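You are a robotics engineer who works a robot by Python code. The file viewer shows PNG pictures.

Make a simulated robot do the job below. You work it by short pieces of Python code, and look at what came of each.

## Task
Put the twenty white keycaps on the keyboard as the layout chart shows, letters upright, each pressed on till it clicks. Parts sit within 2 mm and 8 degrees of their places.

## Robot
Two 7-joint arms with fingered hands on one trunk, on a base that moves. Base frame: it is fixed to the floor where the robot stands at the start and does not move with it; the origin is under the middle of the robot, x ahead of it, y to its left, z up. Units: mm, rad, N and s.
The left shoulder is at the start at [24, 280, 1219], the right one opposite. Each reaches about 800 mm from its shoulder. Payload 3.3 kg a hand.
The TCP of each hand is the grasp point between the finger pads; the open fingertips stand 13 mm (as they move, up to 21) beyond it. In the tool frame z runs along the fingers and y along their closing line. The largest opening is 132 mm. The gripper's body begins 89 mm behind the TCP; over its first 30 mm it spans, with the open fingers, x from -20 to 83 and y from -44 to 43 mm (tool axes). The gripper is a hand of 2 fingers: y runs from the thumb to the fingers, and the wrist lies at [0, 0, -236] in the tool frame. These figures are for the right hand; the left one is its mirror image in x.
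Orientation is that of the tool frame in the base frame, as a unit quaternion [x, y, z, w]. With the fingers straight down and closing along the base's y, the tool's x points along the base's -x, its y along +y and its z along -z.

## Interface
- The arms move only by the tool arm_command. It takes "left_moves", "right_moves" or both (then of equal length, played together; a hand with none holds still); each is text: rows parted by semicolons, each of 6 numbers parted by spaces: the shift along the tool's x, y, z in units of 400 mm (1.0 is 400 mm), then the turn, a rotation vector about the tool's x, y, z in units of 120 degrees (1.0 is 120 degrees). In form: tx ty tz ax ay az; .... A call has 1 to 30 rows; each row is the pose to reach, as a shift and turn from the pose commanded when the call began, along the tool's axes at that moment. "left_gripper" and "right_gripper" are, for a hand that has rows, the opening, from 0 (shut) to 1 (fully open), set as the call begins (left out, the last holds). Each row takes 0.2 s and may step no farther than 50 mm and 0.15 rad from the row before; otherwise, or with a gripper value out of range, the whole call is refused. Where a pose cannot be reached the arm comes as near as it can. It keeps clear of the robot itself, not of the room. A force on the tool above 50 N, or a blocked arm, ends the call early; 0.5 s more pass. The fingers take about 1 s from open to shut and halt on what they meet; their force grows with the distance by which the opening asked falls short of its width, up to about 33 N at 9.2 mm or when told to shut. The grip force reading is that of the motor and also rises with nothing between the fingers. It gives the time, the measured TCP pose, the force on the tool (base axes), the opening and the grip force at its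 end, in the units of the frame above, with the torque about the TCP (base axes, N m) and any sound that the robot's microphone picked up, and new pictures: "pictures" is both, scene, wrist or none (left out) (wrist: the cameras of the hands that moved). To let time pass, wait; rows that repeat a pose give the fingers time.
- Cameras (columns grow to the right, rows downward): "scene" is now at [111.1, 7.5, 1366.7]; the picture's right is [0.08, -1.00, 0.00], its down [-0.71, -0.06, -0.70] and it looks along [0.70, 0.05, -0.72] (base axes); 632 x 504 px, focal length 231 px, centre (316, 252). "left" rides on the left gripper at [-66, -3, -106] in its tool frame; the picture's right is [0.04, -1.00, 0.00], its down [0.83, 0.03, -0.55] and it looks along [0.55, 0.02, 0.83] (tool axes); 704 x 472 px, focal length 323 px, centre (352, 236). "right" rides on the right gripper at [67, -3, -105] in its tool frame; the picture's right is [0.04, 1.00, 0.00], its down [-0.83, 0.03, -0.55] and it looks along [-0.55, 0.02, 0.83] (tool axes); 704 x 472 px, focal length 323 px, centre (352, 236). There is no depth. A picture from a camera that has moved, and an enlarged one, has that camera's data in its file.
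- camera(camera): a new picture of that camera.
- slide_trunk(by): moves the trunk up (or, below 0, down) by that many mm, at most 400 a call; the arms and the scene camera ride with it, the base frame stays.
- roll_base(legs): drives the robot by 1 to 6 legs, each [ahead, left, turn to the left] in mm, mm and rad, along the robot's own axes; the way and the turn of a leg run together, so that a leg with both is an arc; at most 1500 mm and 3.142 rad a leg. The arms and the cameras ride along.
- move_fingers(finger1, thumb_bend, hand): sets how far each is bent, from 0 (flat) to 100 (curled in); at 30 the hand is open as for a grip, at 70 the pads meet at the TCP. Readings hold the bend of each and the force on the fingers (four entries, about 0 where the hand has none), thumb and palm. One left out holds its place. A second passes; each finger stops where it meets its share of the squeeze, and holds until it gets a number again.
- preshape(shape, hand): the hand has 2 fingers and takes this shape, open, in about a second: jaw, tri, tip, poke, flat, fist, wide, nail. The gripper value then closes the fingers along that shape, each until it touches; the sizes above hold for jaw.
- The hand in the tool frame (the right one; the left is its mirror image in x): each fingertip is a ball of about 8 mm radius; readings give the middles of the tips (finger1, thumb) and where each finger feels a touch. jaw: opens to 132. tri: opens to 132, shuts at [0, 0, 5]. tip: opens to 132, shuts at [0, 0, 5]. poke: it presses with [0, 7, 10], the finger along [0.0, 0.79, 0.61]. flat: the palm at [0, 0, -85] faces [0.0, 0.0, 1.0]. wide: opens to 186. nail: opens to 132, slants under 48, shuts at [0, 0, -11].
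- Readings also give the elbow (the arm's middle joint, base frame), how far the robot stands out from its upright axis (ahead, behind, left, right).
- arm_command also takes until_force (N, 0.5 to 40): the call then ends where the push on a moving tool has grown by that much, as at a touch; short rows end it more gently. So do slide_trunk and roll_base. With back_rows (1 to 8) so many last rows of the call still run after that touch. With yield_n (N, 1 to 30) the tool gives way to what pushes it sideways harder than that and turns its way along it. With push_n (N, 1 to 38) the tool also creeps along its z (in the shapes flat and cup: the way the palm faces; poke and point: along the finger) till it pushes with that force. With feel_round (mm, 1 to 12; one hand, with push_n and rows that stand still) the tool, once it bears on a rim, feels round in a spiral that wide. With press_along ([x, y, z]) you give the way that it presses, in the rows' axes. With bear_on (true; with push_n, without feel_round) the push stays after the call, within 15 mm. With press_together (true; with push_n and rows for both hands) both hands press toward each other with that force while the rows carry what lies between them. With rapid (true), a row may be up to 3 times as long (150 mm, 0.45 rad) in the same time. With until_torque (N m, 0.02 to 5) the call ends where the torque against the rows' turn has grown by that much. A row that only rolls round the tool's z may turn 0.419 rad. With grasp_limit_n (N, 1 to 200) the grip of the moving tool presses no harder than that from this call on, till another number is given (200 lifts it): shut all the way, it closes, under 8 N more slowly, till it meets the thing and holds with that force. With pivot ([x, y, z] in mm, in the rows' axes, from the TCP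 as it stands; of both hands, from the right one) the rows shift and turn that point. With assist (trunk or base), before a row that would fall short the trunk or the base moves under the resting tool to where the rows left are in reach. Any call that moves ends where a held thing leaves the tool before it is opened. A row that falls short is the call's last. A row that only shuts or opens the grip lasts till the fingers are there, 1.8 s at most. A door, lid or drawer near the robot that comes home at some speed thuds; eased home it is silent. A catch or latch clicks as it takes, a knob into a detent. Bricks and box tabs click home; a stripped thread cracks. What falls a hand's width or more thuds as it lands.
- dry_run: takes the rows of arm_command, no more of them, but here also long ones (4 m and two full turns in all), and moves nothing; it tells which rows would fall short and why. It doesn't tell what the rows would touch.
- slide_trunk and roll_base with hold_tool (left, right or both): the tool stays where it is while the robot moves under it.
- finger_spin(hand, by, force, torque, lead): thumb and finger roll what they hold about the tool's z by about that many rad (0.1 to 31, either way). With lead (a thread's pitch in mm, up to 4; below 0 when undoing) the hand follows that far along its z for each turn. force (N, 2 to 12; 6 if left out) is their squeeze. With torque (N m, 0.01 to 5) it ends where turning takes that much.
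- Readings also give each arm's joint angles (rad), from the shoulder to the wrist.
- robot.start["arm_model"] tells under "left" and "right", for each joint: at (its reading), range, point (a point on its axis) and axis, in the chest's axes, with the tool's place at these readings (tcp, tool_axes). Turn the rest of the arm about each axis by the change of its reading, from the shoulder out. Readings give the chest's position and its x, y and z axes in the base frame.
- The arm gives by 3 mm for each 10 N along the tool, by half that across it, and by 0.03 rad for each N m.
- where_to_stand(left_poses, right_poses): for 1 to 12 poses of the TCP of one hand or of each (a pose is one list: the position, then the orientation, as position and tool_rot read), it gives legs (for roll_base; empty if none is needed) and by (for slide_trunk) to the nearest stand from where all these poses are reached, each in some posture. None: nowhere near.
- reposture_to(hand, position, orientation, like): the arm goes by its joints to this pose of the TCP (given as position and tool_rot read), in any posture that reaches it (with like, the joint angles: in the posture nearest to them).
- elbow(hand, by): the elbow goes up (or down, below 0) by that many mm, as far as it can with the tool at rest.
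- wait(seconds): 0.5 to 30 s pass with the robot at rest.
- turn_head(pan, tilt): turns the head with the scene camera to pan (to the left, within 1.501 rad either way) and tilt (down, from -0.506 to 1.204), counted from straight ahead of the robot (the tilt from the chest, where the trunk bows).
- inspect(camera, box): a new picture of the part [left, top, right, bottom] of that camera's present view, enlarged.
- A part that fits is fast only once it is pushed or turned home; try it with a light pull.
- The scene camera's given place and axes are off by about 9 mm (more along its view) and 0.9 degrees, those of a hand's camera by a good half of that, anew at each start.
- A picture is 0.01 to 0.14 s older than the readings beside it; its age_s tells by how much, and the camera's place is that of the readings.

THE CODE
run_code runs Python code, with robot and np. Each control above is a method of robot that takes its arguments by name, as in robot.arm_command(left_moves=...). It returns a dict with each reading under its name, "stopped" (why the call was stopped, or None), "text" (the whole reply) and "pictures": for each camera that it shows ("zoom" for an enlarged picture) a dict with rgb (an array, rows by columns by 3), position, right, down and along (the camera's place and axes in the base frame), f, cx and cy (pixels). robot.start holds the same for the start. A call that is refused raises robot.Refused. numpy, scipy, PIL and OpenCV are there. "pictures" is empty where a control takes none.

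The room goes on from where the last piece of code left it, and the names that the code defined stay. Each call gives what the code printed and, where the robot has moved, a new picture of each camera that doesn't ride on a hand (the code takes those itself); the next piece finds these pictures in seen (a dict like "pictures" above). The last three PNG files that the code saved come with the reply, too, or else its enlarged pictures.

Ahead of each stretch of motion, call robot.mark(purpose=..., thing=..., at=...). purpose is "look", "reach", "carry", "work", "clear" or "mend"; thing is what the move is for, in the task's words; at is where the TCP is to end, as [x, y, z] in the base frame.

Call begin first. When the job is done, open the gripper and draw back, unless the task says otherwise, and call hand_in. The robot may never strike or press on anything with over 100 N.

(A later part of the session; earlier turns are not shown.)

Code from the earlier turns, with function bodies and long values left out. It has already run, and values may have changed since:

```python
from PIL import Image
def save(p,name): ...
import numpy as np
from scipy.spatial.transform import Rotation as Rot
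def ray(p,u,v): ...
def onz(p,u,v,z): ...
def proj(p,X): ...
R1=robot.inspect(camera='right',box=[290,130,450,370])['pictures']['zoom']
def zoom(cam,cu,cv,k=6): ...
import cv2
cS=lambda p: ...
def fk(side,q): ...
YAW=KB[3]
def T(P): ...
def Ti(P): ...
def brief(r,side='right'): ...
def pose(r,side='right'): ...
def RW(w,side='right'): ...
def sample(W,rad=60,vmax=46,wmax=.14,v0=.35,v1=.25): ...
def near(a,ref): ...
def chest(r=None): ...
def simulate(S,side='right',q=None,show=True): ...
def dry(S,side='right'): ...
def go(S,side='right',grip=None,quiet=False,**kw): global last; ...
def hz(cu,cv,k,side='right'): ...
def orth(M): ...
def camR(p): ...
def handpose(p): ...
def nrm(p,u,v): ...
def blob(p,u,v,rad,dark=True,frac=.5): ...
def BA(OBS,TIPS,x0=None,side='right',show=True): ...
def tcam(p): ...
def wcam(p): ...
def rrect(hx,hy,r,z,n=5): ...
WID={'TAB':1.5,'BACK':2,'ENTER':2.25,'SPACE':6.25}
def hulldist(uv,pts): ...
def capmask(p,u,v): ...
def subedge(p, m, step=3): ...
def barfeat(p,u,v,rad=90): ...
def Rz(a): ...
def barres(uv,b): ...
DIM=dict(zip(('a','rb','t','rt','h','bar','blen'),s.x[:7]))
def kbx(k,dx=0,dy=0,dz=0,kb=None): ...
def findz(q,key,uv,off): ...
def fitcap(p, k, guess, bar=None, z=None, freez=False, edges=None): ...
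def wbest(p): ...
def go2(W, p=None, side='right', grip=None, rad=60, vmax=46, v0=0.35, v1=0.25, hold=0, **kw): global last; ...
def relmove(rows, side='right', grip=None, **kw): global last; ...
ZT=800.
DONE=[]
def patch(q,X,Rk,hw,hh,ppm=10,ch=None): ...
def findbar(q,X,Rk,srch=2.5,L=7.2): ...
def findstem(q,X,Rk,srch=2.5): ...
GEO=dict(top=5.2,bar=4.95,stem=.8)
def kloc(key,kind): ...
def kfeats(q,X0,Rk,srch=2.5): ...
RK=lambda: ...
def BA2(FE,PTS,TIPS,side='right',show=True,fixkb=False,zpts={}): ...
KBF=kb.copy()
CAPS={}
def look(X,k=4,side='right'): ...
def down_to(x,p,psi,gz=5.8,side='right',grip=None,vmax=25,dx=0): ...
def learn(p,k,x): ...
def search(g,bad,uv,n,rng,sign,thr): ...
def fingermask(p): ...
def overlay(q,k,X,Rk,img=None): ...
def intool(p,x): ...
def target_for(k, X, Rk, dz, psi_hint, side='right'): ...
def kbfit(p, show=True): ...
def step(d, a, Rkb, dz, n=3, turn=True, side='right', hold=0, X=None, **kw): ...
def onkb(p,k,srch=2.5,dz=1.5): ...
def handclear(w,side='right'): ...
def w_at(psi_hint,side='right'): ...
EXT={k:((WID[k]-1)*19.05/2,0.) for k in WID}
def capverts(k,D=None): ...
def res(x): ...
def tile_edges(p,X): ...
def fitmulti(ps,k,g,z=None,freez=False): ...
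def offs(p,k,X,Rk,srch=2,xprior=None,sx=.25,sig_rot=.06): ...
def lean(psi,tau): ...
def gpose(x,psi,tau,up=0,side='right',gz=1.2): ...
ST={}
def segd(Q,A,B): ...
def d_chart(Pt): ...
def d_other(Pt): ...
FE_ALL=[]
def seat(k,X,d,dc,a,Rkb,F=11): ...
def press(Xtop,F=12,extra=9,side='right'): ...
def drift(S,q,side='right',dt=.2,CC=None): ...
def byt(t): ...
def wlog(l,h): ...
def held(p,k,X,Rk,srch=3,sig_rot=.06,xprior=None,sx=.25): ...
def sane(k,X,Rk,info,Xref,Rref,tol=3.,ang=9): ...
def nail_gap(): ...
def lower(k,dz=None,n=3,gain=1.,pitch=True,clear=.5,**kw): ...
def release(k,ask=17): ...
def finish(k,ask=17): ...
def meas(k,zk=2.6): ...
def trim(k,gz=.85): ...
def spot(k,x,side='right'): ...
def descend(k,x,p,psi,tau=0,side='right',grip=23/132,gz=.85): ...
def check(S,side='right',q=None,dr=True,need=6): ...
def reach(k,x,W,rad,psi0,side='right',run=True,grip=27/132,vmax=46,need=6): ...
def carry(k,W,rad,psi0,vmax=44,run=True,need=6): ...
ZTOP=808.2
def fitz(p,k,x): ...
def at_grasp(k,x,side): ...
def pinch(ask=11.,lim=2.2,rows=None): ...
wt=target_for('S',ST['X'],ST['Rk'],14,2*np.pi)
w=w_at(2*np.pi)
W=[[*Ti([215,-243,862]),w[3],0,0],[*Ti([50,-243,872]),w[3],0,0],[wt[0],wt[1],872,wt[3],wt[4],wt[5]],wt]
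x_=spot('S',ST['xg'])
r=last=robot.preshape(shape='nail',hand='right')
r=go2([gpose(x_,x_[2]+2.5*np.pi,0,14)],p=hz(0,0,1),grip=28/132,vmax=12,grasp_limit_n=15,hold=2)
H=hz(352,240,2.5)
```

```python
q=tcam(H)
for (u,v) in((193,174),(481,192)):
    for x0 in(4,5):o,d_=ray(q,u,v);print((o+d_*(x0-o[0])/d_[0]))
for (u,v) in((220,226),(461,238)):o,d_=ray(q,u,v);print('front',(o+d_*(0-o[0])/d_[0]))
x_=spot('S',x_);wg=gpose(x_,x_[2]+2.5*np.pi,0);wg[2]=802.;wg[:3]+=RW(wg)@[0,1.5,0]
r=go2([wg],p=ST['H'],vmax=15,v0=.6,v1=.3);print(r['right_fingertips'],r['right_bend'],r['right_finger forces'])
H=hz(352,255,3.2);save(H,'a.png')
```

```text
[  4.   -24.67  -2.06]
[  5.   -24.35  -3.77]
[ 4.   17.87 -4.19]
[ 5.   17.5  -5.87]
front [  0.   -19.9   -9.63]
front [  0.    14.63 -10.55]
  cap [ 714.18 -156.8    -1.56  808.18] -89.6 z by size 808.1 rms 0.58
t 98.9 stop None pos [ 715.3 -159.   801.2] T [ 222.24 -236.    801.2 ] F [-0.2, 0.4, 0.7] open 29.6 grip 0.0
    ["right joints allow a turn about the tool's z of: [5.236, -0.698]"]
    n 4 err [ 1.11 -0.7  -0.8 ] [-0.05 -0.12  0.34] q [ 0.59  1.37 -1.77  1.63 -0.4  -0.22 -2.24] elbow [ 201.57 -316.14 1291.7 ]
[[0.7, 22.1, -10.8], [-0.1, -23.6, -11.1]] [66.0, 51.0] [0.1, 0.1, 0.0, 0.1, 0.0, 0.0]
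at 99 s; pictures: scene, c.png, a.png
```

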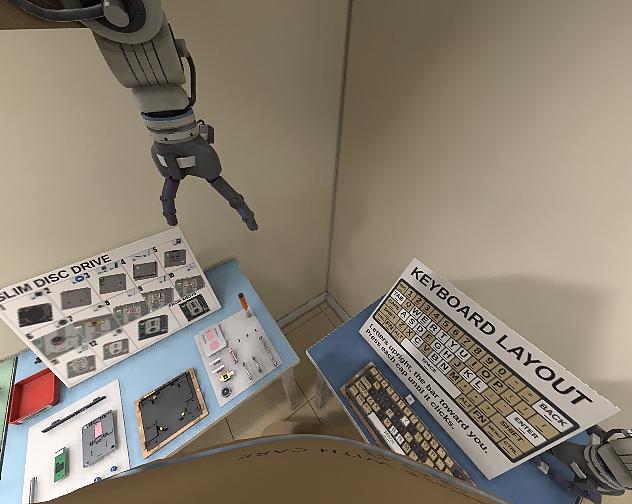

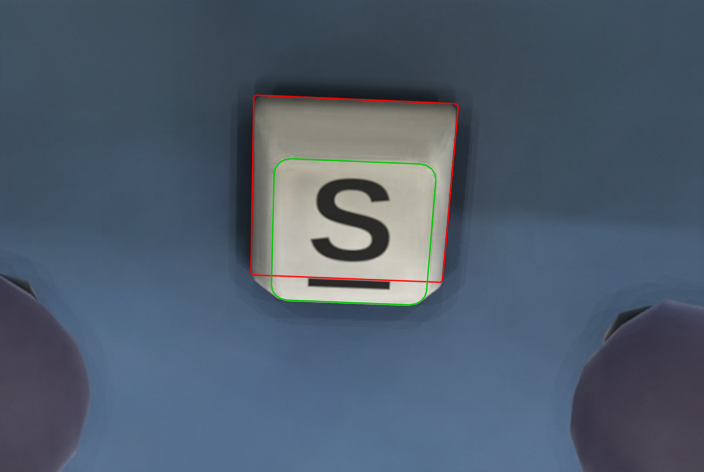

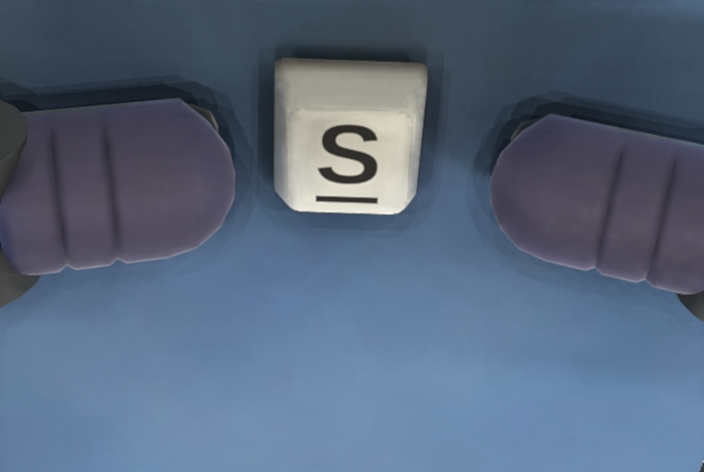

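```python
xg,xs,rms,im=fitz(H,'S',x_);X,Rk=intool(H,xg);print(X)
r=relmove([[X[0],X[1]+.3,2.0]]*4,push_n=3);print(r['right_fingertips'],r.get('right_touch'),r['right_finger forces'])
Hg=hz(352,240,4.5);xg,xs,rms,im=fitz(Hg,'S',x_);X,Rk=intool(Hg,xg);print(X,xs[3]);learn(Hg,'S',xg);Image.fromarray(im).save('a.png')
r=relmove([[0,0,0]]*3,grip=0,grasp_limit_n=5,push_n=3);print(r['right_fingertips'],r.get('right_touch'),r['right_finger forces'],r['right_bend'])
A1=hz(352,240,4.5);X1,Rk1,info,im=held(A1,'S',X,Rk,sig_rot=.05);print(X1,np.degrees(Rot.from_matrix(Rk1@Rk.T).as_rotvec()),info);save(A1,'b.png')
```

```text
[ 0.1  -1.33 -6.27]
t 100.1 stop None pos [ 713.6 -156.8  797.9] T [ 220.33 -233.98  797.9 ] F [0.3, 0.3, 1.6] open 29.6 grip 0.1
    ["right joints allow a turn about the tool's z of: [5.236, -0.698]"]
[[0.7, 22.1, -10.8], [-0.1, -23.6, -11.1]] [[1.1, 16.5, -2.5], [-0.3, -23.6, -3.1]] [1.2, 0.0, 0.1, 0.0, 0.7, 0.0]
[ -0.08  -0.2  -10.44] 809.0330021989365
t 101.5 stop None pos [ 716.  -158.9  795.7] T [ 222.92 -235.83  795.7 ] F [-0.8, -0.1, 2.1] open 12.3 grip 5.0
    ["right joints allow a turn about the tool's z of: [5.236, -0.698]"]
[[-0.1, 12.3, -9.7], [0.0, -17.0, -12.1]] [[0.1, 8.2, -4.9], [0.3, -12.3, -6.4]] [5.0, 0.0, 0.0, 0.1, 4.9, 0.1] [73.0, 55.0]
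[ -0.22  -1.72 -10.91] [ 0.15 -0.18  0.04] (186, 108, 0.12, [-0.03, -1.0], 1.0)
at 102 s; pictures: scene, a.png, b.png
```

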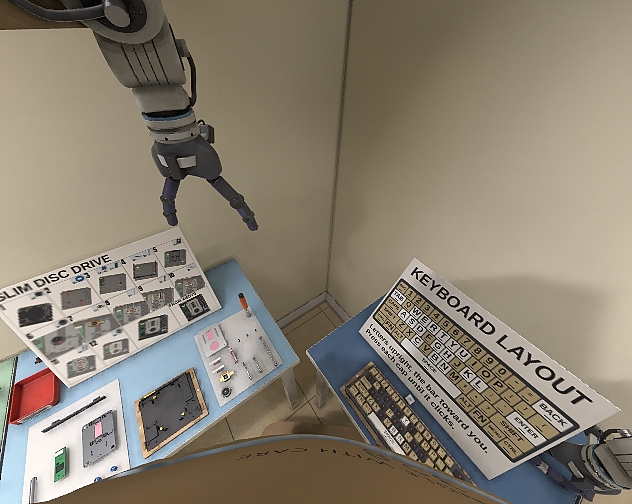

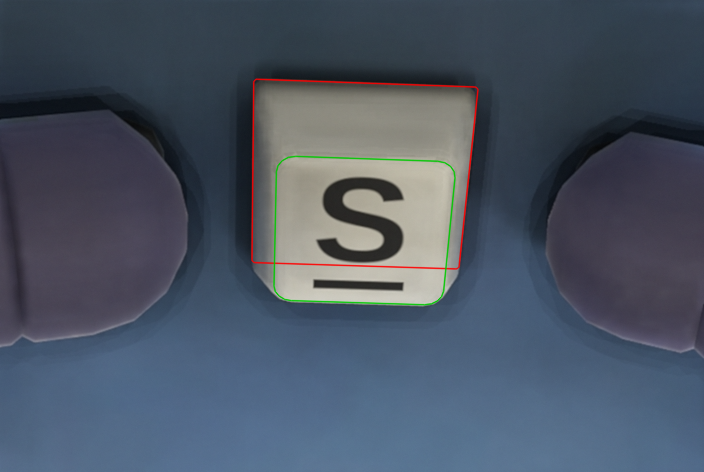

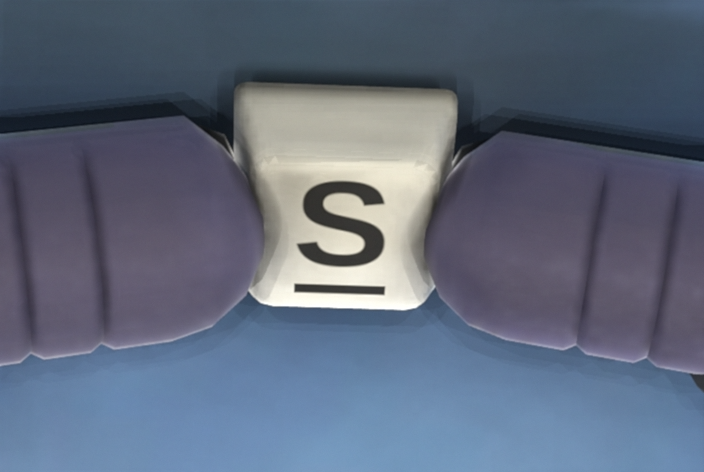

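```python
robot.mark(purpose='carry',thing='keycap S',at=[float(v) for v in kbx('S',dz=3)])
r=relmove([[0,0,-8],[0,0,-16],[0,0,-24]]);print(r['right_fingertips'],r.get('right_touch'),r['right_finger forces'],r['right_bend'])
A2=hz(352,240,4.5);X2,Rk2,info,im=held(A2,'S',X1,Rk1,sig_rot=.05);print(X2,np.degrees(Rot.from_matrix(Rk2@Rk.T).as_rotvec()),info);save(A2,'b.png');save(zoom('scene',555,465,6),'a.png')
```

```text
t 102.5 stop None pos [ 715.  -158.6  820.3] T [ 221.9  -235.64  820.3 ] F [0.0, 0.7, -0.2] open 11.4 grip 5.1
    ["right joints allow a turn about the tool's z of: [5.236, -0.698]"]
[[0.3, 13.3, -10.7], [-0.2, -15.6, -10.7]] [[-0.2, 7.3, -4.8], [0.4, -10.4, -6.2]] [4.0, 0.0, 0.0, 0.0, 4.0, 0.1] [72.0, 55.0]
[ -0.14  -1.15 -10.33] [ 0.24 -0.13  0.01] (186, 99, 0.12, [-0.03, -0.94], 1.0)
at 103 s; pictures: scene, b.png, a.png
```

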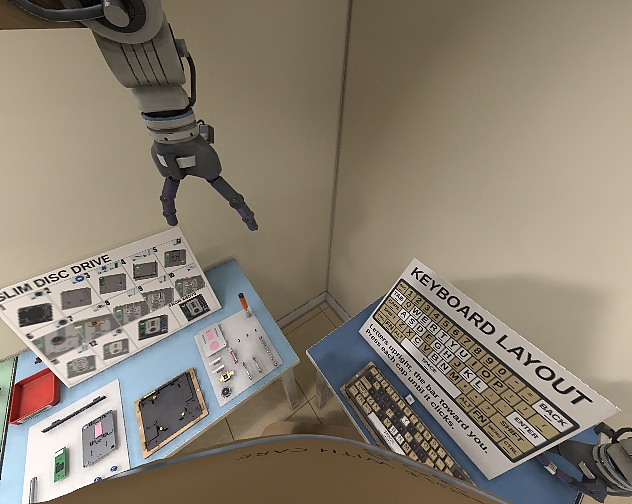

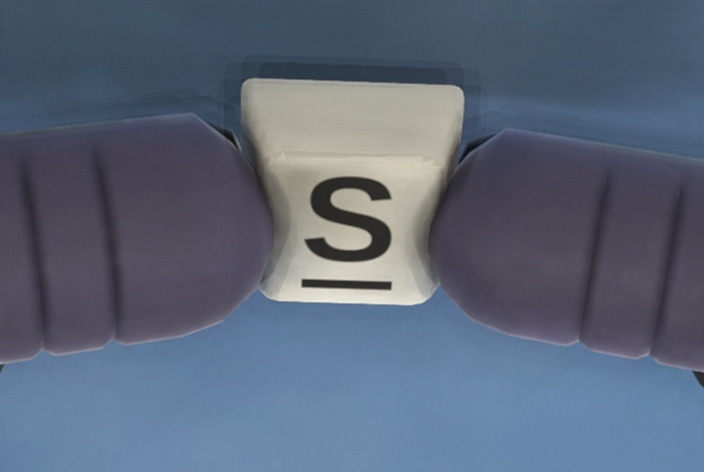

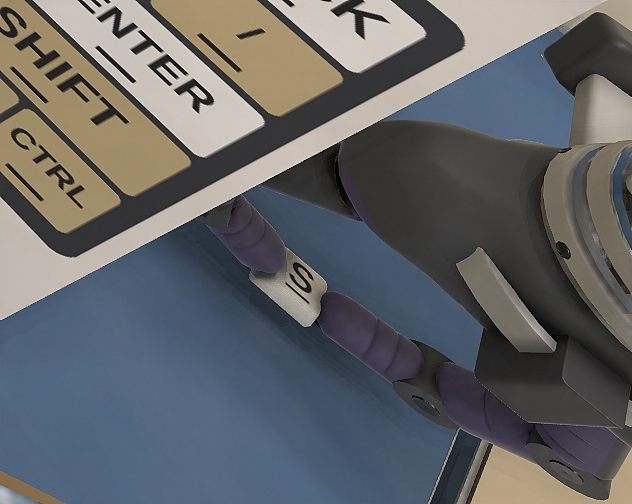

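```python
HAND=[((0,s*21,-11),9) for s in(1,-1)]+[((0,s*46,-18),13) for s in(1,-1)]+[((0,s*56,-50),15) for s in(1,-1)]+[((0,s*42,-70),13) for s in(1,-1)]+[((0,s*22,-105),25) for s in(1,-1)]+[((0,0,-135),34),((0,0,-160),36),((0,0,-185),38),((0,0,-210),46),((0,0,-236),48)]+[((68,-3,-112),22),((45,-3,-140),18)]
NZ=-2.4
def nail_gap():
    Rkb=ST['Rkb'];sock=ST['X']+ST['Rk']@[0,0,-DIM['h']];c=np.array([[sx*4,sy*16,NZ] for sx in(1,-1) for sy in(1,-1)]);return ((c-sock)@Rkb[:,2]).min()
def carry(k,W,rad,psi0,vmax=44,run=True,need=6,v0=.2):
    side=ST['side'];w=w_at(psi0,side);S=sample([w]+list(W),rad=rad,vmax=vmax,v0=v0);check(S,side,need=need)
    if not run:return
    assert ST['ok'] and W[-1][2]>833 and np.abs(W[-1][4:]).max()<.2,'path not ok'
    robot.mark(purpose='carry',thing='keycap '+k,at=[float(v) for v in kbx(k,dz=4)])
    r=go2(W,p=ST['A'],side=side,rad=rad,vmax=vmax,psi0=psi0,v0=v0);print('  tips',r[side+'_fingertips'],r.get(side+'_touch'),r[side+'_finger forces']);assert not r['stopped']
    return meas(k)
def meas(k,zk=2.4):
    side=ST['side'];Hh=hz(352,205,zk,side);Xk,Rkb,F=kbfit(Hh);Xo,Ro=ST['X'],ST['Rk']
    Hc=hz(352,240,4.5 if k not in WID else 3.2,side);X,Rk,info,im2=held(Hc,k,Xo,Ro,srch=3,xprior=ST['Xg'][0],sx=.3)
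    sock=X+Rk@[0,0,-DIM['h']];d=Rkb.T@(sock-Xk)-kloc(k,'c')-[0,0,GEO['top']-DIM['h']];a=np.degrees(Rot.from_matrix(Rkb.T@Rk).as_rotvec())
    d=d+np.r_[(Rkb.T@Rk@[0,0,2.5])[:2],0]
    print('  in hand',X,'creep',round((X-Xo)@[.85,0,.52]/.52,2),np.degrees(Rot.from_matrix(Rk@Ro.T).as_rotvec()),info,'\n  from seat (right, back, up)',d,'turn',a)
    Image.fromarray(overlay(tcam(Hh),k,X,Rk)).save('b.png');sane(k,X,Rk,info,Xo,Ro,4,15);assert len(F)>=4
    ST.update(X=X,Rk=Rk,d=d,a=a,Rkb=Rkb,Hh=Hh);FE_ALL.append((side,Hh,F));return d
ST.update(k='S',X=X2,Rk=Rk2,Xg=X2.copy(),A=A2)
wt=target_for('S',ST['X'],ST['Rk'],15,2*np.pi);w=w_at(2*np.pi);print(wt)
W=[[*Ti([205,-245,850]),w[3],0,0],[*Ti([50,-245,858]),w[3],0,0],[wt[0],wt[1],858,wt[3],wt[4],wt[5]],wt]
d=carry('S',W,[25,70,25],w[3])
```

```text
[527.84 176.43 837.98   6.19  -0.01   0.  ]
rows 15 hand to chart 6 at 2 to wall 115 | sim q [ 0.9   0.33 -1.67  1.69 -1.31 -0.66 -0.97] elbow [ 154.97  -46.   1188.57] arm clear 20 max err 0.0
    every row is in reach
Traceback (most recent call last):
  File "code83", line 24, in <module>
    d=carry('S',W,[25,70,25],w[3])
  File "code83", line 9, in carry
    assert ST['ok'] and W[-1][2]>833 and np.abs(W[-1][4:]).max()<.2,'path not ok'
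           ^^^^^^^^^^^^^^^^^^^^^^^^^^^^^^^^^^^^^^^^^^^^^^^^^^^^^^^^
AssertionError: path not ok
at 103 s; pictures: scene
```

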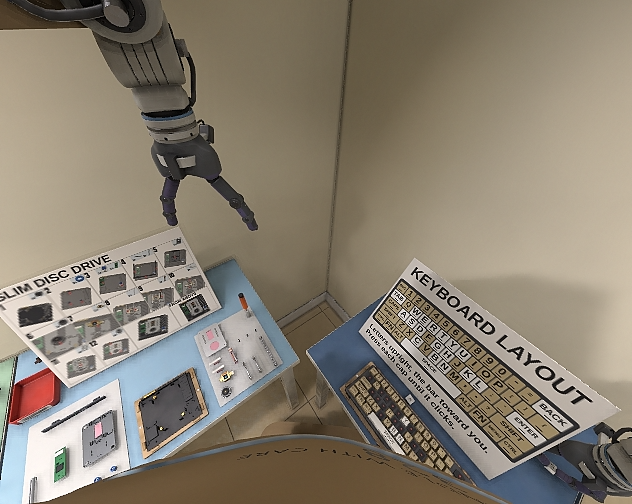

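```python
W=[[*Ti([205,-260,850]),w[3],0,0],[*Ti([40,-260,858]),w[3],0,0],[wt[0],wt[1],858,wt[3],wt[4],wt[5]],wt]
d=carry('S',W,[25,70,25],w[3])
```

```text
rows 15 hand to chart 20 at 2 to wall 115 | sim q [ 0.91  0.33 -1.68  1.69 -1.3  -0.65 -0.96] elbow [ 155.47  -44.95 1189.86] arm clear 22 max err 0.0
    every row is in reach
t 105.9 stop None pos [526.3 176.7 836.1] T [  0.91  79.32 836.1 ] F [-0.8, 0.3, 0.1] open 10.1 grip 5.3
    ["right joints allow a turn about the tool's z of: [4.014, -2.443]"]
    n 15 err [-1.54  0.27 -1.88] [ 0.26 -0.35 -0.05] q [ 1.04  0.29 -1.89  1.73 -1.18 -0.58 -0.87] elbow [ 160.37  -21.38 1214.  ]
  tips [[-0.2, 11.6, -10.7], [-0.2, -15.6, -10.7]] [[0.3, 5.2, -7.5], [0.2, -9.3, -9.0]] [3.3, 0.0, 0.0, 0.1, 3.4, 0.1]
  kb feats 13 shift [-0.39  0.64  0.37] [ 0.01  0.03 -0.05] res 0.08
  in hand [-0.5  -1.7  -8.76] creep 0.99 [ 0.08 -1.05  0.14] (186, 102, 0.13, [0.01, -0.88], 1.0) 
  from seat (right, back, up) [-1.18 -1.93 12.18] turn [-0.96 -0.19  0.09]
at 106 s; pictures: scene, b.png
```

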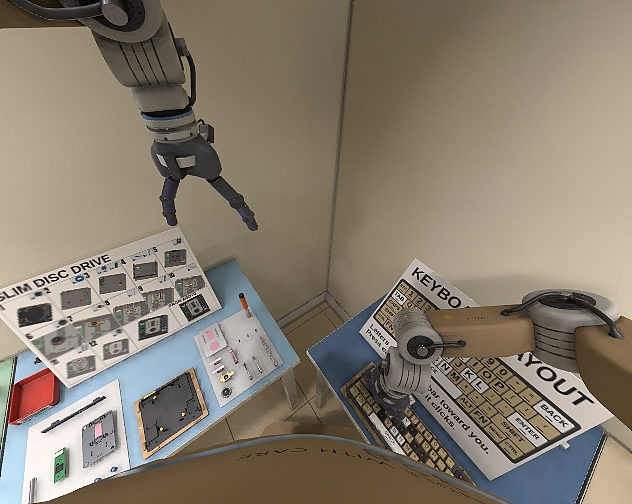

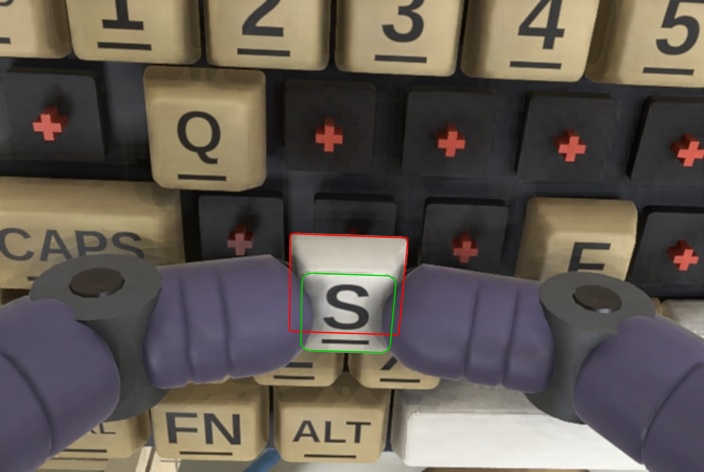

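```python
l=byt(102.5);w=wlog(l,360);S=np.vstack([w,sample([w]+W,rad=[25,70,25],vmax=44,v0=.2)]);print('S',drift(S,l['right_joint angles']))
d=lower('S',clear=1.3)
```

```text
S [-361.76  -96.72  418.5 ]
  aim dz 7.8 shift [1.92 1.14 4.38] turn [-0.   -0.    0.09]
t 106.6 stop None pos [528.4 175.7 832.8] T [  3.1   78.54 832.8 ] F [-0.5, -0.3, 0.3] open 10.1 grip 5.0
    ["right joints allow a turn about the tool's z of: [4.014, -2.443]"]
  tips [[-0.2, 11.6, -10.7], [-0.2, -15.6, -10.7]] [[0.4, 5.1, -8.5], [1.1, -8.9, -8.8]] [3.3, 0.1, 0.0, 0.0, 3.4, 0.0]
  kb feats 12 shift [ 0.23 -0.15 -0.03] [-0.01 -0.05  0.01] res 0.09
  in hand [-0.48 -1.7  -8.77] creep 0.01 [-0.02  0.01 -0.  ] (186, 103, 0.15, [-0.0, -0.86], 1.0) 
  from seat (right, back, up) [-0.2   0.26  7.99] turn [-0.96 -0.15 -0.32]
at 107 s; pictures: scene, b.png
```

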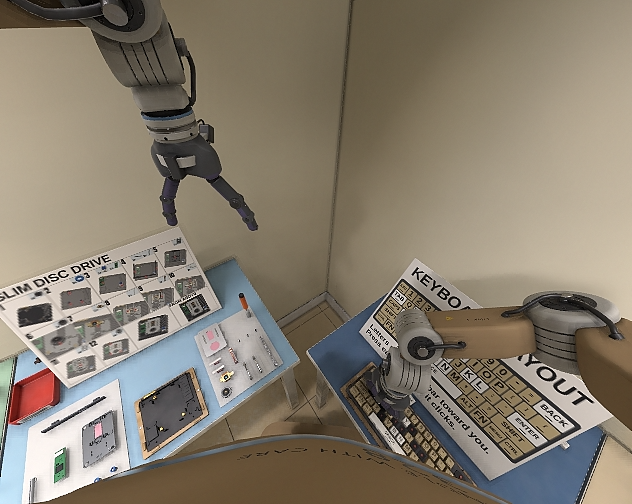

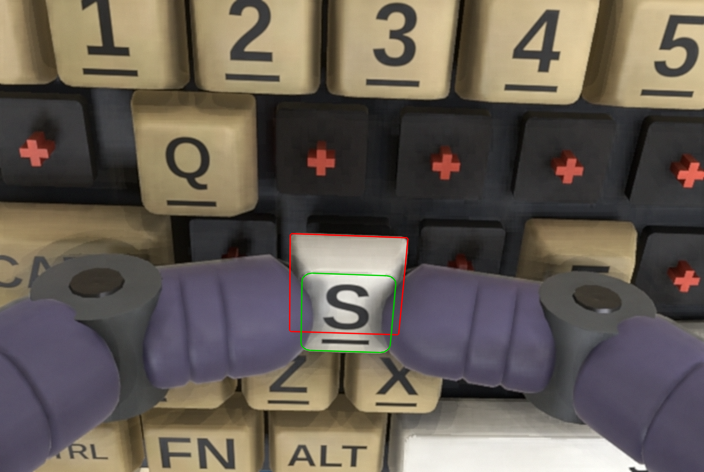

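```python
def release(k,ask=21):
    side=ST['side'];r=relmove([[0,0,0]],side=side,grip=ask/132);print('  tips',r[side+'_fingertips'],r.get(side+'_touch'))
    Hh=hz(352,210,2.8 if k not in WID else 2.4,side);out=onkb(Hh,k,dz=.9,srch=4);Image.fromarray(out[-1]).save('a.png');ST['on']=out;return out
X,Rk,d,dc,a,Rkb,Xk,im=release('S',20)
```

```text
t 107.6 stop None pos [528.5 175.9 832.9] T [  3.18  78.75 832.9 ] F [0.1, 0.1, -0.5] open 18.9 grip 0.0
    ["right joints allow a turn about the tool's z of: [4.014, -2.443]"]
  tips [[-0.2, 17.5, -10.7], [0.7, -19.0, -10.8]] None
  kb feats 10 shift [ 0.45 -0.06 -0.35] [-0.03 -0.03  0.01] res 0.06
  in tool [-1.05 -1.44 -1.52] (186, 152, 0.11, [-0.18, -0.83], 1.0) | top from seat [-0.15 -0.33  0.58] if centred [-0.17 -0.01  1.09] turn [-0.38  0.12 -0.09]
at 108 s; pictures: scene, a.png
```

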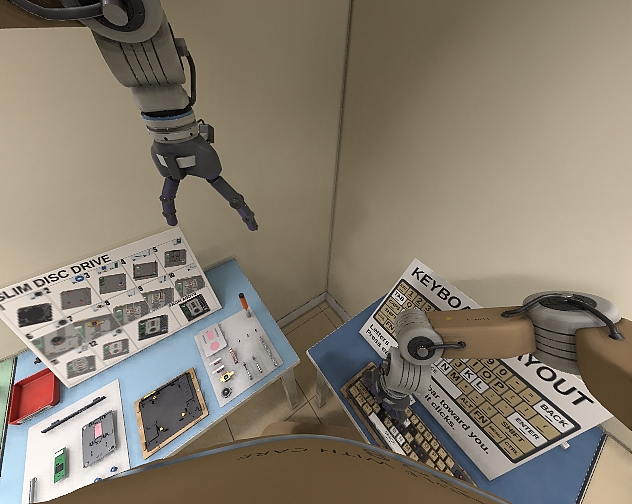

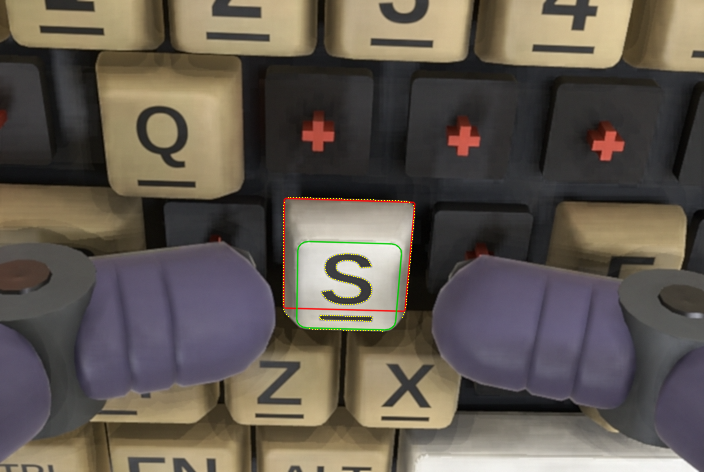

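```python
def seat(k,X,d,dc,a,Rkb,F=11):
    side=ST['side'];assert np.abs(dc[:2]).max()<.8 and dc[2]<2.2 and np.abs(a).max()<4,'not on its stem'
    robot.mark(purpose='work',thing='keycap '+k,at=[float(v) for v in kbx(k,dz=3)])
    Xt=X-Rkb@(d-dc);up=max(0,NZ+2.6-Xt[2])
    if up>.8:relmove([[Xt[0],Xt[1],-up]],side=side,grasp_limit_n=15);Xt=np.array([0,0,Xt[2]+up])
    gap=Xt[2]-NZ;zs=[0,0]+list(np.arange(max(gap,1.5),gap+9,1.5))
    r=relmove([[Xt[0],Xt[1],z] for z in zs],side=side,grip=0,until_force=F,grasp_limit_n=15);print('  tips',r[side+'_fingertips'],r.get(side+'_touch'))
    if 'snap' in r['text'] or 'click' in r['text']:DONE.append(k);print('  CLICK',k,len(DONE))
    else:print('  NO CLICK')
seat('S',X,d,dc,a,Rkb)
```

```text
t 108.2 stop None pos [528.5 178.1 834. ] T [  2.97  80.94 834.  ] F [-0.4, -0.1, 0.4] open 19.0 grip 0.0
    ["right joints allow a turn about the tool's z of: [4.014, -2.443]"]
t 111.1 stop stopped in row 8 (right hand): the force on the tool changed by as much as was asked; the commanded pose now lies on the row's line, as far along as the tool got pos [529.  178.9 829.3] T [  3.38  81.78 829.3 ] F [0.6, 0.9, 3.1] open 0.0 grip 14.6
    ["right joints allow a turn about the tool's z of: [4.014, -2.443]", 'heard: snap', "stopped in row 8 (right hand): the force on the tool changed by as much as was asked; the commanded pose now lies on the row's line, as far along as the tool got"]
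  tips [[0.3, 4.1, -11.6], [0.0, -5.9, -12.7]] None
  CLICK S 5
at 111 s; pictures: scene
```

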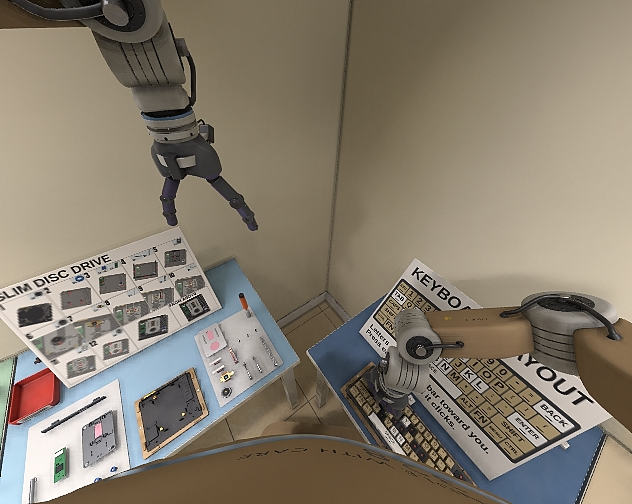

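```python
w=w_at(2*np.pi);psi=np.radians(264.5);tau=np.radians(14)
W=[[w[0],w[1],870,w[3],0,0],[*Ti([40,-262,885]),psi+.35,0,0],[*Ti([325,-255,925]),psi,*lean(psi,tau)]]
check(sample([w]+W,rad=[25,80]));assert ST['ok']
robot.mark(purpose='reach',thing='keycap G',at=[float(CAPS['G'][0]),float(CAPS['G'][1]),798.])
r=go2(W,p=hz(0,0,1),grip=45/132,rad=[25,80],psi0=2*np.pi,grasp_limit_n=15)
V0=hz(0,0,1);save(V0,'a.png');V1=hz(330,350,2.2);save(V1,'b.png');V2=hz(300,170,2);save(V2,'c.png')
```

```text
rows 18 hand to chart 46 at 17 to wall 27 | sim q [ 0.68  1.68 -1.58  1.49 -0.5   0.33 -0.78] elbow [ 183.57 -360.47 1371.64] arm clear 48 max err 0.0
    every row is in reach
t 115.3 stop None pos [ 815.6 -187.4  923.7] T [ 324.86 -254.33  923.7 ] F [0.5, -0.1, 0.1] open 47.4 grip 0.0
    ["right joints allow a turn about the tool's z of: [3.84, -2.269]"]
    n 18 err [-0.08  0.68 -1.3 ] [ 0.03 -0.19 -0.13] q [ 0.68  1.7  -1.59  1.52 -0.49  0.31 -0.77] elbow [ 180.92 -360.01 1377.5 ]
at 115 s; pictures: scene, a.png, b.png, c.png
```

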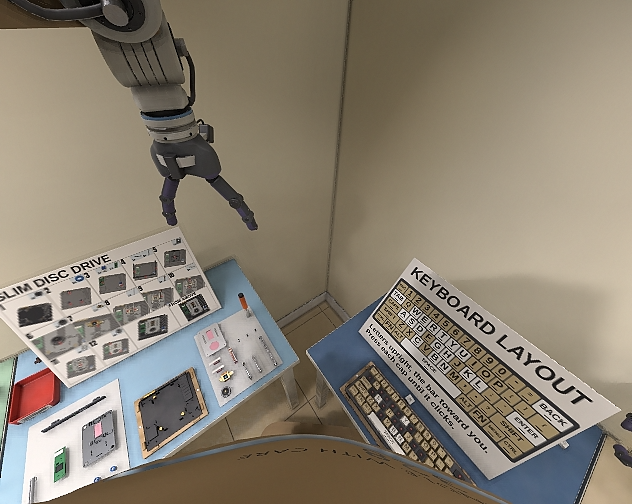

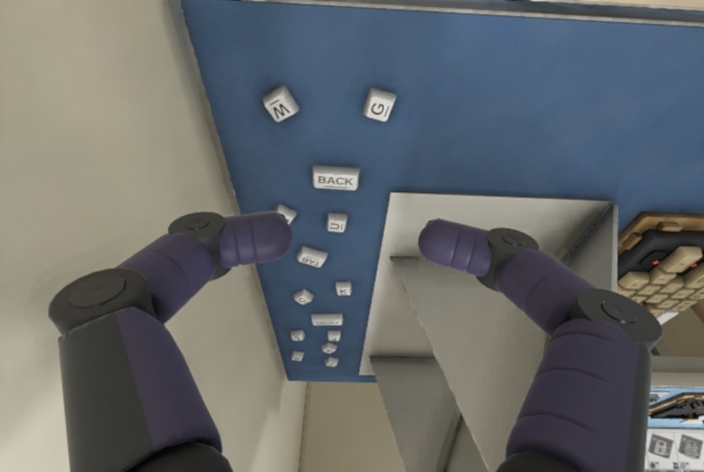

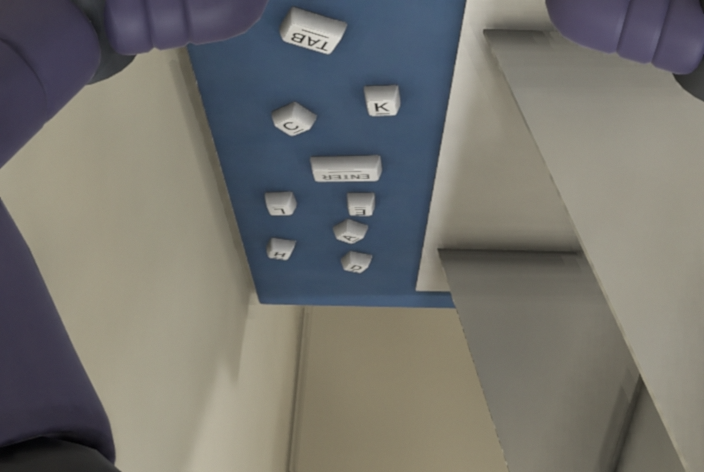

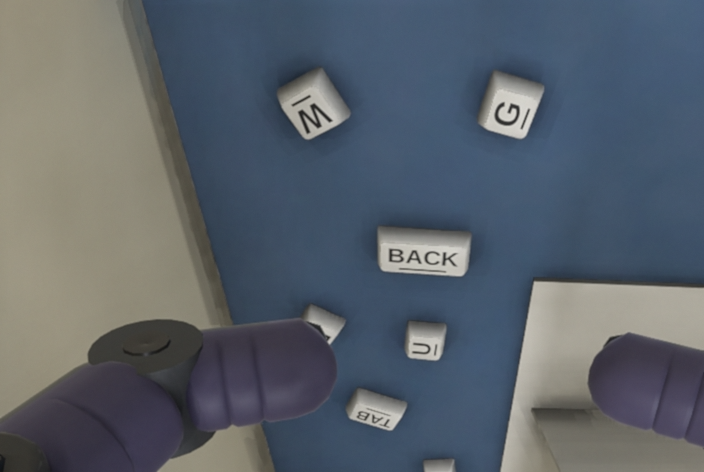

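```python
Va=hz(318,342,6);Vb=hz(322,278,6);Vc=hz(318,205,5)
save(Va,'a.png');save(Vb,'b.png');save(Vc,'c.png')
q=wcam(V0)
for n,(u,v,z) in dict(gus1=(391,256,803),gus2=(370,356,803),footL=(359,375,803),footR=(390,193,803),cornerL=(288,380,800),cornerR=(181,0,800)).items():print(n,T(onz(q,u,v,z)))
```

```text
gus1 [277.46 -89.42 803.  ]
gus2 [275.22 162.67 803.  ]
footL [286.93 247.42 803.  ]
footR [ 289.96 -171.51  803.  ]
cornerL [417.2  291.21 800.  ]
cornerR [ 420.36 -295.87  800.  ]
at 115 s; pictures: a.png, b.png, c.png
```

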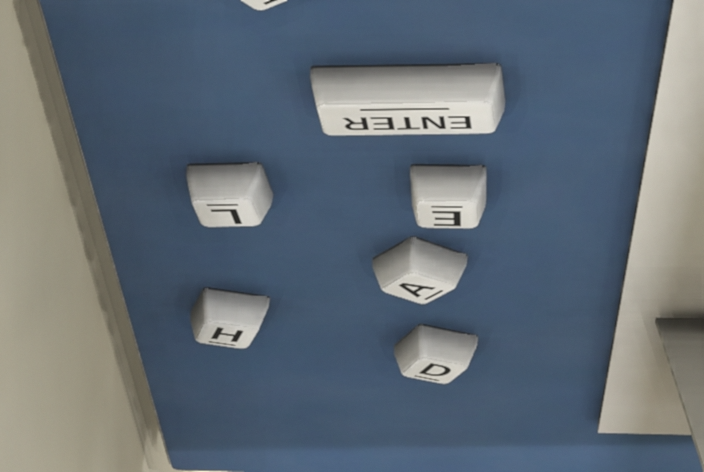

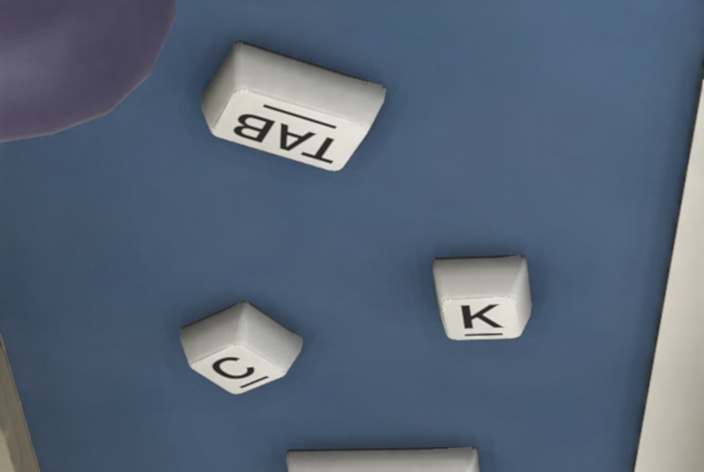

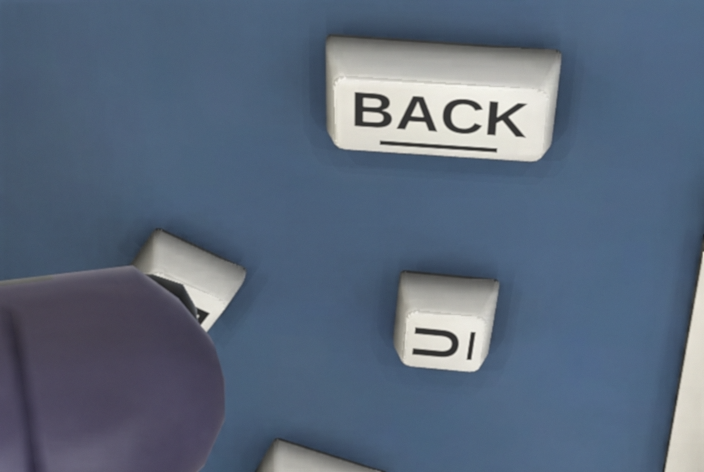

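```python
Vd=hz(330,105,4)
OB={'ENTER':(Va,(408,118),(405,109)),'L':(Va,(222,213),(220,203)),'E':(Va,(448,215),(447,206)),'A':(Va,(418,288),(434,296)),'H':(Va,(226,334),(222,344)),'D':(Va,(434,370),(427,379)),
 'TAB':(Vb,(288,130),(300,117)),'K':(Vb,(482,318),(483,335)),'C':(Vb,(238,368),(254,383)),'BACK':(Vc,(440,120),(438,147)),'U':(Vc,(443,342),(471,346)),'G':(V2,(510,114),(526,119)),'W':(V2,(312,113),(301,100))}
POS={};ims={}
for k,(p,c_,b_) in OB.items():
    q=wcam(p);C_=onz(q,*c_,ZTOP);B_=onz(q,*b_,ZTOP);v=C_-B_;y0=np.arctan2(v[1],v[0])-np.pi/2
    best=None
    for dy in(-.3,0,.3):
        x,rms,im=fitcap(p,k,[C_[0],C_[1],y0+dy],z=ZTOP)
        if best is None or rms<best[1]:best=(x,rms)
    x,rms=best;POS[k]=np.r_[x,ZTOP];ims[id(p)]=overlay(q,k,POS[k][[0,1,3]],Rz(x[2]),ims.get(id(p)))
    print(k,T(POS[k][[0,1,3]])[:2],'yaw',round(np.degrees(near(x[2],0))),'guess',round(np.degrees(near(y0,0))),'turn needed',round(np.degrees(near(KBF[3]-np.pi/2-x[2],0))),'rms',round(rms,2))
Image.fromarray(np.hstack([ims[id(Va)][:,150:560],ims[id(Vb)][:,150:560]])).save('a.png')
# R from the first pictures: centre and bar
q=wcam(R1);print(T(CAPS['R']))
x,rms,im=fitcap(Vc,'R',[*CAPS['R'][:2],np.radians(40)],z=ZTOP,edges=np.array([[134,264],[146,246],[158,231],[185,238],[215,252],[244,268],[240,285],[225,308],[209,330]],float));print(T([*x[:2],0]),np.degrees(x[2]),rms);POS['R']=np.r_[x,ZTOP];Image.fromarray(im).save('b.png')
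```

```text
ENTER [342.54  46.46] yaw 0 guess 3 turn needed -96 rms 0.8
L [385.3   95.67] yaw 0 guess -5 turn needed -96 rms 0.66
E [333.21  92.99] yaw -3 guess -2 turn needed -92 rms 0.72
A [339.96 135.61] yaw -131 guess -144 turn needed 36 rms 0.58
H [390.44 168.72] yaw 159 guess 161 turn needed 106 rms 0.49
D [335.54 189.46] yaw 151 guess 158 turn needed 113 rms 0.44
TAB [357.8  -83.21] yaw -28 guess -36 turn needed -67 rms 0.99
K [323.47 -27.62] yaw -179 guess 178 turn needed 84 rms 0.92
C [370.95  -6.26] yaw -145 guess -158 turn needed 50 rms 0.71
BACK [ 335.02 -184.11] yaw 173 guess 172 turn needed 91 rms 0.9
U [ 333.6  -134.28] yaw -100 guess -104 turn needed 4 rms 0.92
G [ 306.62 -244.51] yaw -107 guess -110 turn needed 11 rms 0.69
W [ 372.55 -241.44] yaw 24 guess 31 turn needed -120 rms 0.47
[ 380.06 -140.59  807.8 ]
[ 380.97 -139.84    0.  ] 59.7369060148549 1.7612230625233565
at 115 s; pictures: a.png, b.png
```

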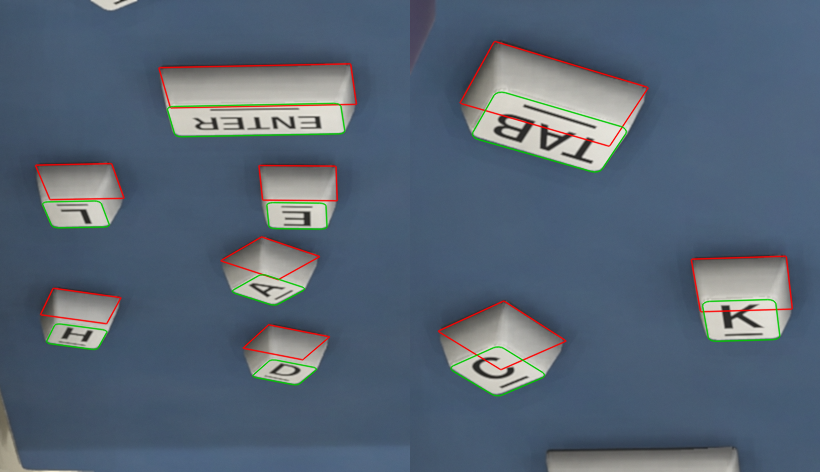

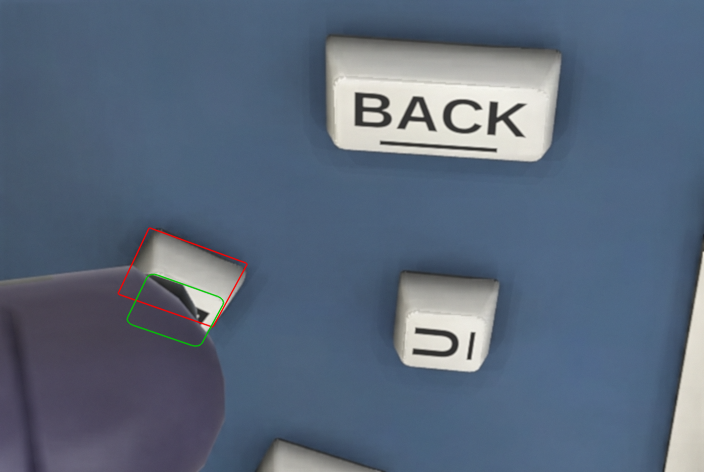

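```python
q=wcam(V1)
for u,v in((303,312),(290,465)):
    o,d_=ray(q,u,v);o_=T(o);d2=T(o+d_)-o_;print('corner line',o_+d2*(785-o_[1])/d2[1])
q=tcam(V0)
for (u,v),x0 in(((196,222),9.5),((511,236),9.5),((93,288),11.5),((613,308),11.5)):
    o,d_=ray(q,u,v);print('hub',(o+d_*(x0-o[0])/d_[0]))
print(last['right_fingertips'])
from matplotlib.path import Path as MP
def poly(k,x,g=0):
    ex,ey=EXT.get(k,(0,0));a,b=8.6+ex+g,8.6+g;P=np.array([[a,b,0],[-a,b,0],[-a,-b,0],[a,-b,0]])@Rz(x[2]).T+[x[0],x[1],0]
    return np.array([A+(B-A)*t for A,B in zip(P,np.roll(P,-1,0)) for t in np.linspace(0,1,9)[:-1]])
def lane(k,psi,left,half=9,x=None):
    # least gap between the flat fingers and the other caps, and the reach over the chart's foot
    x=POS[k] if x is None else x;ax=np.array([np.sin(psi),-np.cos(psi),0]);lx=np.array([np.cos(psi),np.sin(psi),0]);L=half+47;best=(99,None)
    for j in left:
        if j==k:continue
        P=poly(j,POS[j])-[x[0],x[1],0];a,b=np.abs(P@ax)-L,np.abs(P@lx)-10.3
        g=np.where((a<0)&(b<0),np.maximum(a,b),np.hypot(np.maximum(a,0),np.maximum(b,0))).min()
        if g<best[0]:best=(round(g,1),j)
    foot=min([abs(s) for s in np.arange(-70,70) for t in(-8,8) if (lambda P:P[0]<290.5 and -172<P[1]<248)(T(np.r_[x[:2],0]+s*ax+t*lx))]+[99])
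    return best,foot
LEFT=list(POS)
def npose(x,psi,up=0,tau=0,side='right'):
    w=np.r_[x[0],x[1],ZT+up,psi,lean(psi,tau)];w[:3]-=RW(w,side)@[0,0,NZ];return w
for k in LEFT:
    for j in range(4):
        psi=POS[k][2]+j*np.pi/2;half=9+(EXT.get(k,(0,0))[0] if j%2 else 0)
        print(k,'psiT',round(np.degrees(psi-YAW))%360,lane(k,psi,LEFT,half),np.round(handclear(npose(POS[k],psi))))
```

```text
corner line [418.94 785.   648.5 ]
corner line [417.   785.   841.71]
hub [  9.5  -50.99 -17.9 ]
hub [  9.5   49.85 -19.51]
hub [ 11.5  -60.81 -50.92]
hub [ 11.5   59.56 -52.57]
[[0.1, 30.7, -11.0], [-1.3, -31.4, -11.0]]
Traceback (most recent call last):
  File "code91", line 9, in <module>
    from matplotlib.path import Path as MP
ModuleNotFoundError: No module named 'matplotlib'
at 115 s; pictures: none, as the robot has not moved
```

```python
HAND=[((0,s*21,-11),9) for s in(1,-1)]+[((0,s*41,-19),13) for s in(1,-1)]+[((0,s*54,-52),15) for s in(1,-1)]+[((0,s*42,-70),13) for s in(1,-1)]+[((0,s*22,-105),25) for s in(1,-1)]+[((0,0,-135),34),((0,0,-160),36),((0,0,-185),38),((0,0,-210),46),((0,0,-236),48)]+[((68,-3,-112),22),((45,-3,-140),18)]
def poly(k,x,g=0):
    ex,ey=EXT.get(k,(0,0));a,b=8.6+ex+g,8.6+g;P=np.array([[a,b,0],[-a,b,0],[-a,-b,0],[a,-b,0]])@Rz(x[2]).T+[x[0],x[1],0]
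    return np.array([A+(B-A)*t for A,B in zip(P,np.roll(P,-1,0)) for t in np.linspace(0,1,9)[:-1]])
def lane(k,psi,left,half=9,x=None):
    x=POS[k] if x is None else x;ax=np.array([np.sin(psi),-np.cos(psi),0]);lx=np.array([np.cos(psi),np.sin(psi),0]);L=half+37;best=(99,None)
    for j in left:
        if j==k:continue
        P=poly(j,POS[j])-[x[0],x[1],0];a,b=np.abs(P@ax)-L,np.abs(P@lx)-10.3
        g=np.where((a<0)&(b<0),np.maximum(a,b),np.hypot(np.maximum(a,0),np.maximum(b,0))).min()
        if g<best[0]:best=(round(float(g),1),j)
    foot=min([abs(int(s)) for s in np.arange(-70,70) for t in(-8,8) if (lambda P:P[0]<290.5 and -172<P[1]<248)(T(np.r_[x[:2],0]+s*ax+t*lx))]+[99])
    return best,foot
LEFT=list(POS)
def npose(x,psi,up=0,tau=0,side='right'):
    w=np.r_[x[0],x[1],ZT+up,psi,lean(psi,tau)];w[:3]-=RW(w,side)@[0,0,NZ];return w
for k in ['G','W','BACK','U','R','TAB','K','C','ENTER','E','L','A','H','D']:
    for j in range(4):
        psi=POS[k][2]+j*np.pi/2;half=9+(EXT.get(k,(0,0))[0] if j%2 else 0);hc=handclear(npose(POS[k],psi))
        if hc[1]>-25:print(k,'psiT',round(np.degrees(psi-YAW))%360,'place psiT',(270+90*j)%360,lane(k,psi,LEFT,half),np.round(hc))
```

```text
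G psiT 259 place psiT 270 ((8.5, 'W'), 99) [54. 48.]
G psiT 349 place psiT 0 ((7.1, 'BACK'), 99) [30. 27.]
G psiT 79 place psiT 90 ((8.5, 'W'), 99) [54. 48.]
G psiT 169 place psiT 180 ((7.1, 'BACK'), 99) [30. 68.]
W psiT 120 place psiT 0 ((14.1, 'G'), 99) [ 90. -11.]
W psiT 210 place psiT 90 ((5.7, 'BACK'), 99) [59.  2.]
W psiT 300 place psiT 180 ((14.1, 'G'), 99) [ 90. -11.]
BACK psiT 179 place psiT 270 ((-5.1, 'U'), 99) [35. 40.]
BACK psiT 269 place psiT 0 ((23.4, 'R'), 99) [ 6. 19.]
BACK psiT 359 place psiT 90 ((-5.1, 'U'), 99) [35. -2.]
BACK psiT 89 place psiT 180 ((23.4, 'R'), 99) [ 6. 19.]
U psiT 266 place psiT 270 ((-7.2, 'R'), 43) [ 1. 21.]
U psiT 356 place psiT 0 ((-5.0, 'BACK'), 99) [30. -1.]
U psiT 86 place psiT 90 ((-7.2, 'R'), 43) [ 1. 21.]
U psiT 176 place psiT 180 ((-5.0, 'BACK'), 99) [23. 41.]
R psiT 65 place psiT 270 ((-5.6, 'U'), 99) [ 42. -22.]
R psiT 155 place psiT 0 ((-0.1, 'BACK'), 99) [30. -6.]
R psiT 245 place psiT 90 ((-5.6, 'U'), 99) [ 42. -22.]
TAB psiT 338 place psiT 270 ((-0.4, 'U'), 99) [ 41. -21.]
TAB psiT 68 place psiT 0 ((17.2, 'K'), 70) [10.  0.]
TAB psiT 158 place psiT 90 ((-0.4, 'U'), 99) [-0. 17.]
TAB psiT 248 place psiT 180 ((17.2, 'K'), 99) [10.  0.]
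K psiT 187 place psiT 270 ((8.3, 'TAB'), 99) [-22.  52.]
K psiT 277 place psiT 0 ((-1.2, 'C'), 33) [-15.  31.]
K psiT 7 place psiT 90 ((8.3, 'TAB'), 99) [18. 10.]
K psiT 97 place psiT 180 ((-1.2, 'C'), 33) [-15.  31.]
C psiT 220 place psiT 270 ((3.0, 'ENTER'), 99) [27.  2.]
C psiT 310 place psiT 0 ((-2.0, 'K'), 99) [ 32. -16.]
C psiT 40 place psiT 90 ((3.0, 'ENTER'), 99) [ 38. -20.]
C psiT 130 place psiT 180 ((-2.0, 'K'), 99) [30. -4.]
ENTER psiT 6 place psiT 270 ((-7.7, 'E'), 99) [37. -9.]
ENTER psiT 96 place psiT 0 ((25.6, 'L'), 52) [-8. 12.]
ENTER psiT 186 place psiT 90 ((-7.7, 'E'), 99) [-19.  32.]
ENTER psiT 276 place psiT 180 ((25.6, 'L'), 52) [-8. 12.]
E psiT 3 place psiT 270 ((-8.6, 'A'), 99) [30. -0.]
E psiT 93 place psiT 0 ((-2.8, 'L'), 43) [-15.  21.]
E psiT 183 place psiT 90 ((-8.6, 'A'), 99) [-22.  42.]
E psiT 273 place psiT 180 ((-2.8, 'L'), 43) [-15.  21.]
L psiT 186 place psiT 90 ((16.6, 'H'), 99) [ 24. -10.]
A psiT 235 place psiT 270 ((2.0, 'L'), 56) [-1. 24.]
A psiT 325 place psiT 0 ((-3.2, 'E'), 99) [11.  4.]
A psiT 55 place psiT 90 ((2.0, 'L'), 56) [-1. 24.]
A psiT 145 place psiT 180 ((-3.2, 'E'), 99) [-10.  35.]
H psiT 165 place psiT 270 ((16.9, 'L'), 99) [ 32. -15.]
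D psiT 157 place psiT 270 ((6.4, 'A'), 99) [17. 39.]
D psiT 247 place psiT 0 ((3.0, 'H'), 46) [ 3. 23.]
D psiT 337 place psiT 90 ((6.4, 'A'), 99) [17.  2.]
D psiT 67 place psiT 180 ((3.0, 'H'), 46) [ 3. 23.]
at 115 s; pictures: none, as the robot has not moved
```

```python
def onplane(q,u,v,left):
    o,d_=ray(q,u,v);o_=T(o);d2=T(o+d_)-o_;return o_+d2*(left-o_[1])/d2[1]
q=wcam(V1);print('gusset1',[onplane(q,u,v,-89) for u,v in((485,33),(560,205),(672,465))]);print('gusset2',[onplane(q,u,v,163) for u,v in((439,252),(470,360),(503,468))])
Sl=zoom('scene',160,110,2.6);save(Sl,'a.png');qs=cS(Sl);Pl,Rl=pose(last,'left')
im=np.asarray(Sl['rgb']).copy()
for z in(-100,-130,-160,-190,-210,-236,-260):
    for rr,col in((35,(255,0,0)),(48,(0,255,0))):
        a=np.linspace(0,2*np.pi,40);uv=proj(qs,(np.c_[rr*np.cos(a),rr*np.sin(a),a*0+z])@Rl.T+Pl)
        if (z>-200)==(rr==35):cv2.polylines(im,[uv.astype(np.int32)],True,col,1)
Image.fromarray(im).resize((1264,1008),Image.LANCZOS).save('b.png')
```

```text
gusset1 [array([278.09, -89.  , 804.88]), array([255.43, -89.  , 888.08]), array([233.19, -89.  , 971.24])]
gusset2 [array([275.97, 163.  , 804.88]), array([257.77, 163.  , 875.83]), array([241.44, 163.  , 934.76])]
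at 115 s; pictures: a.png, b.png
```

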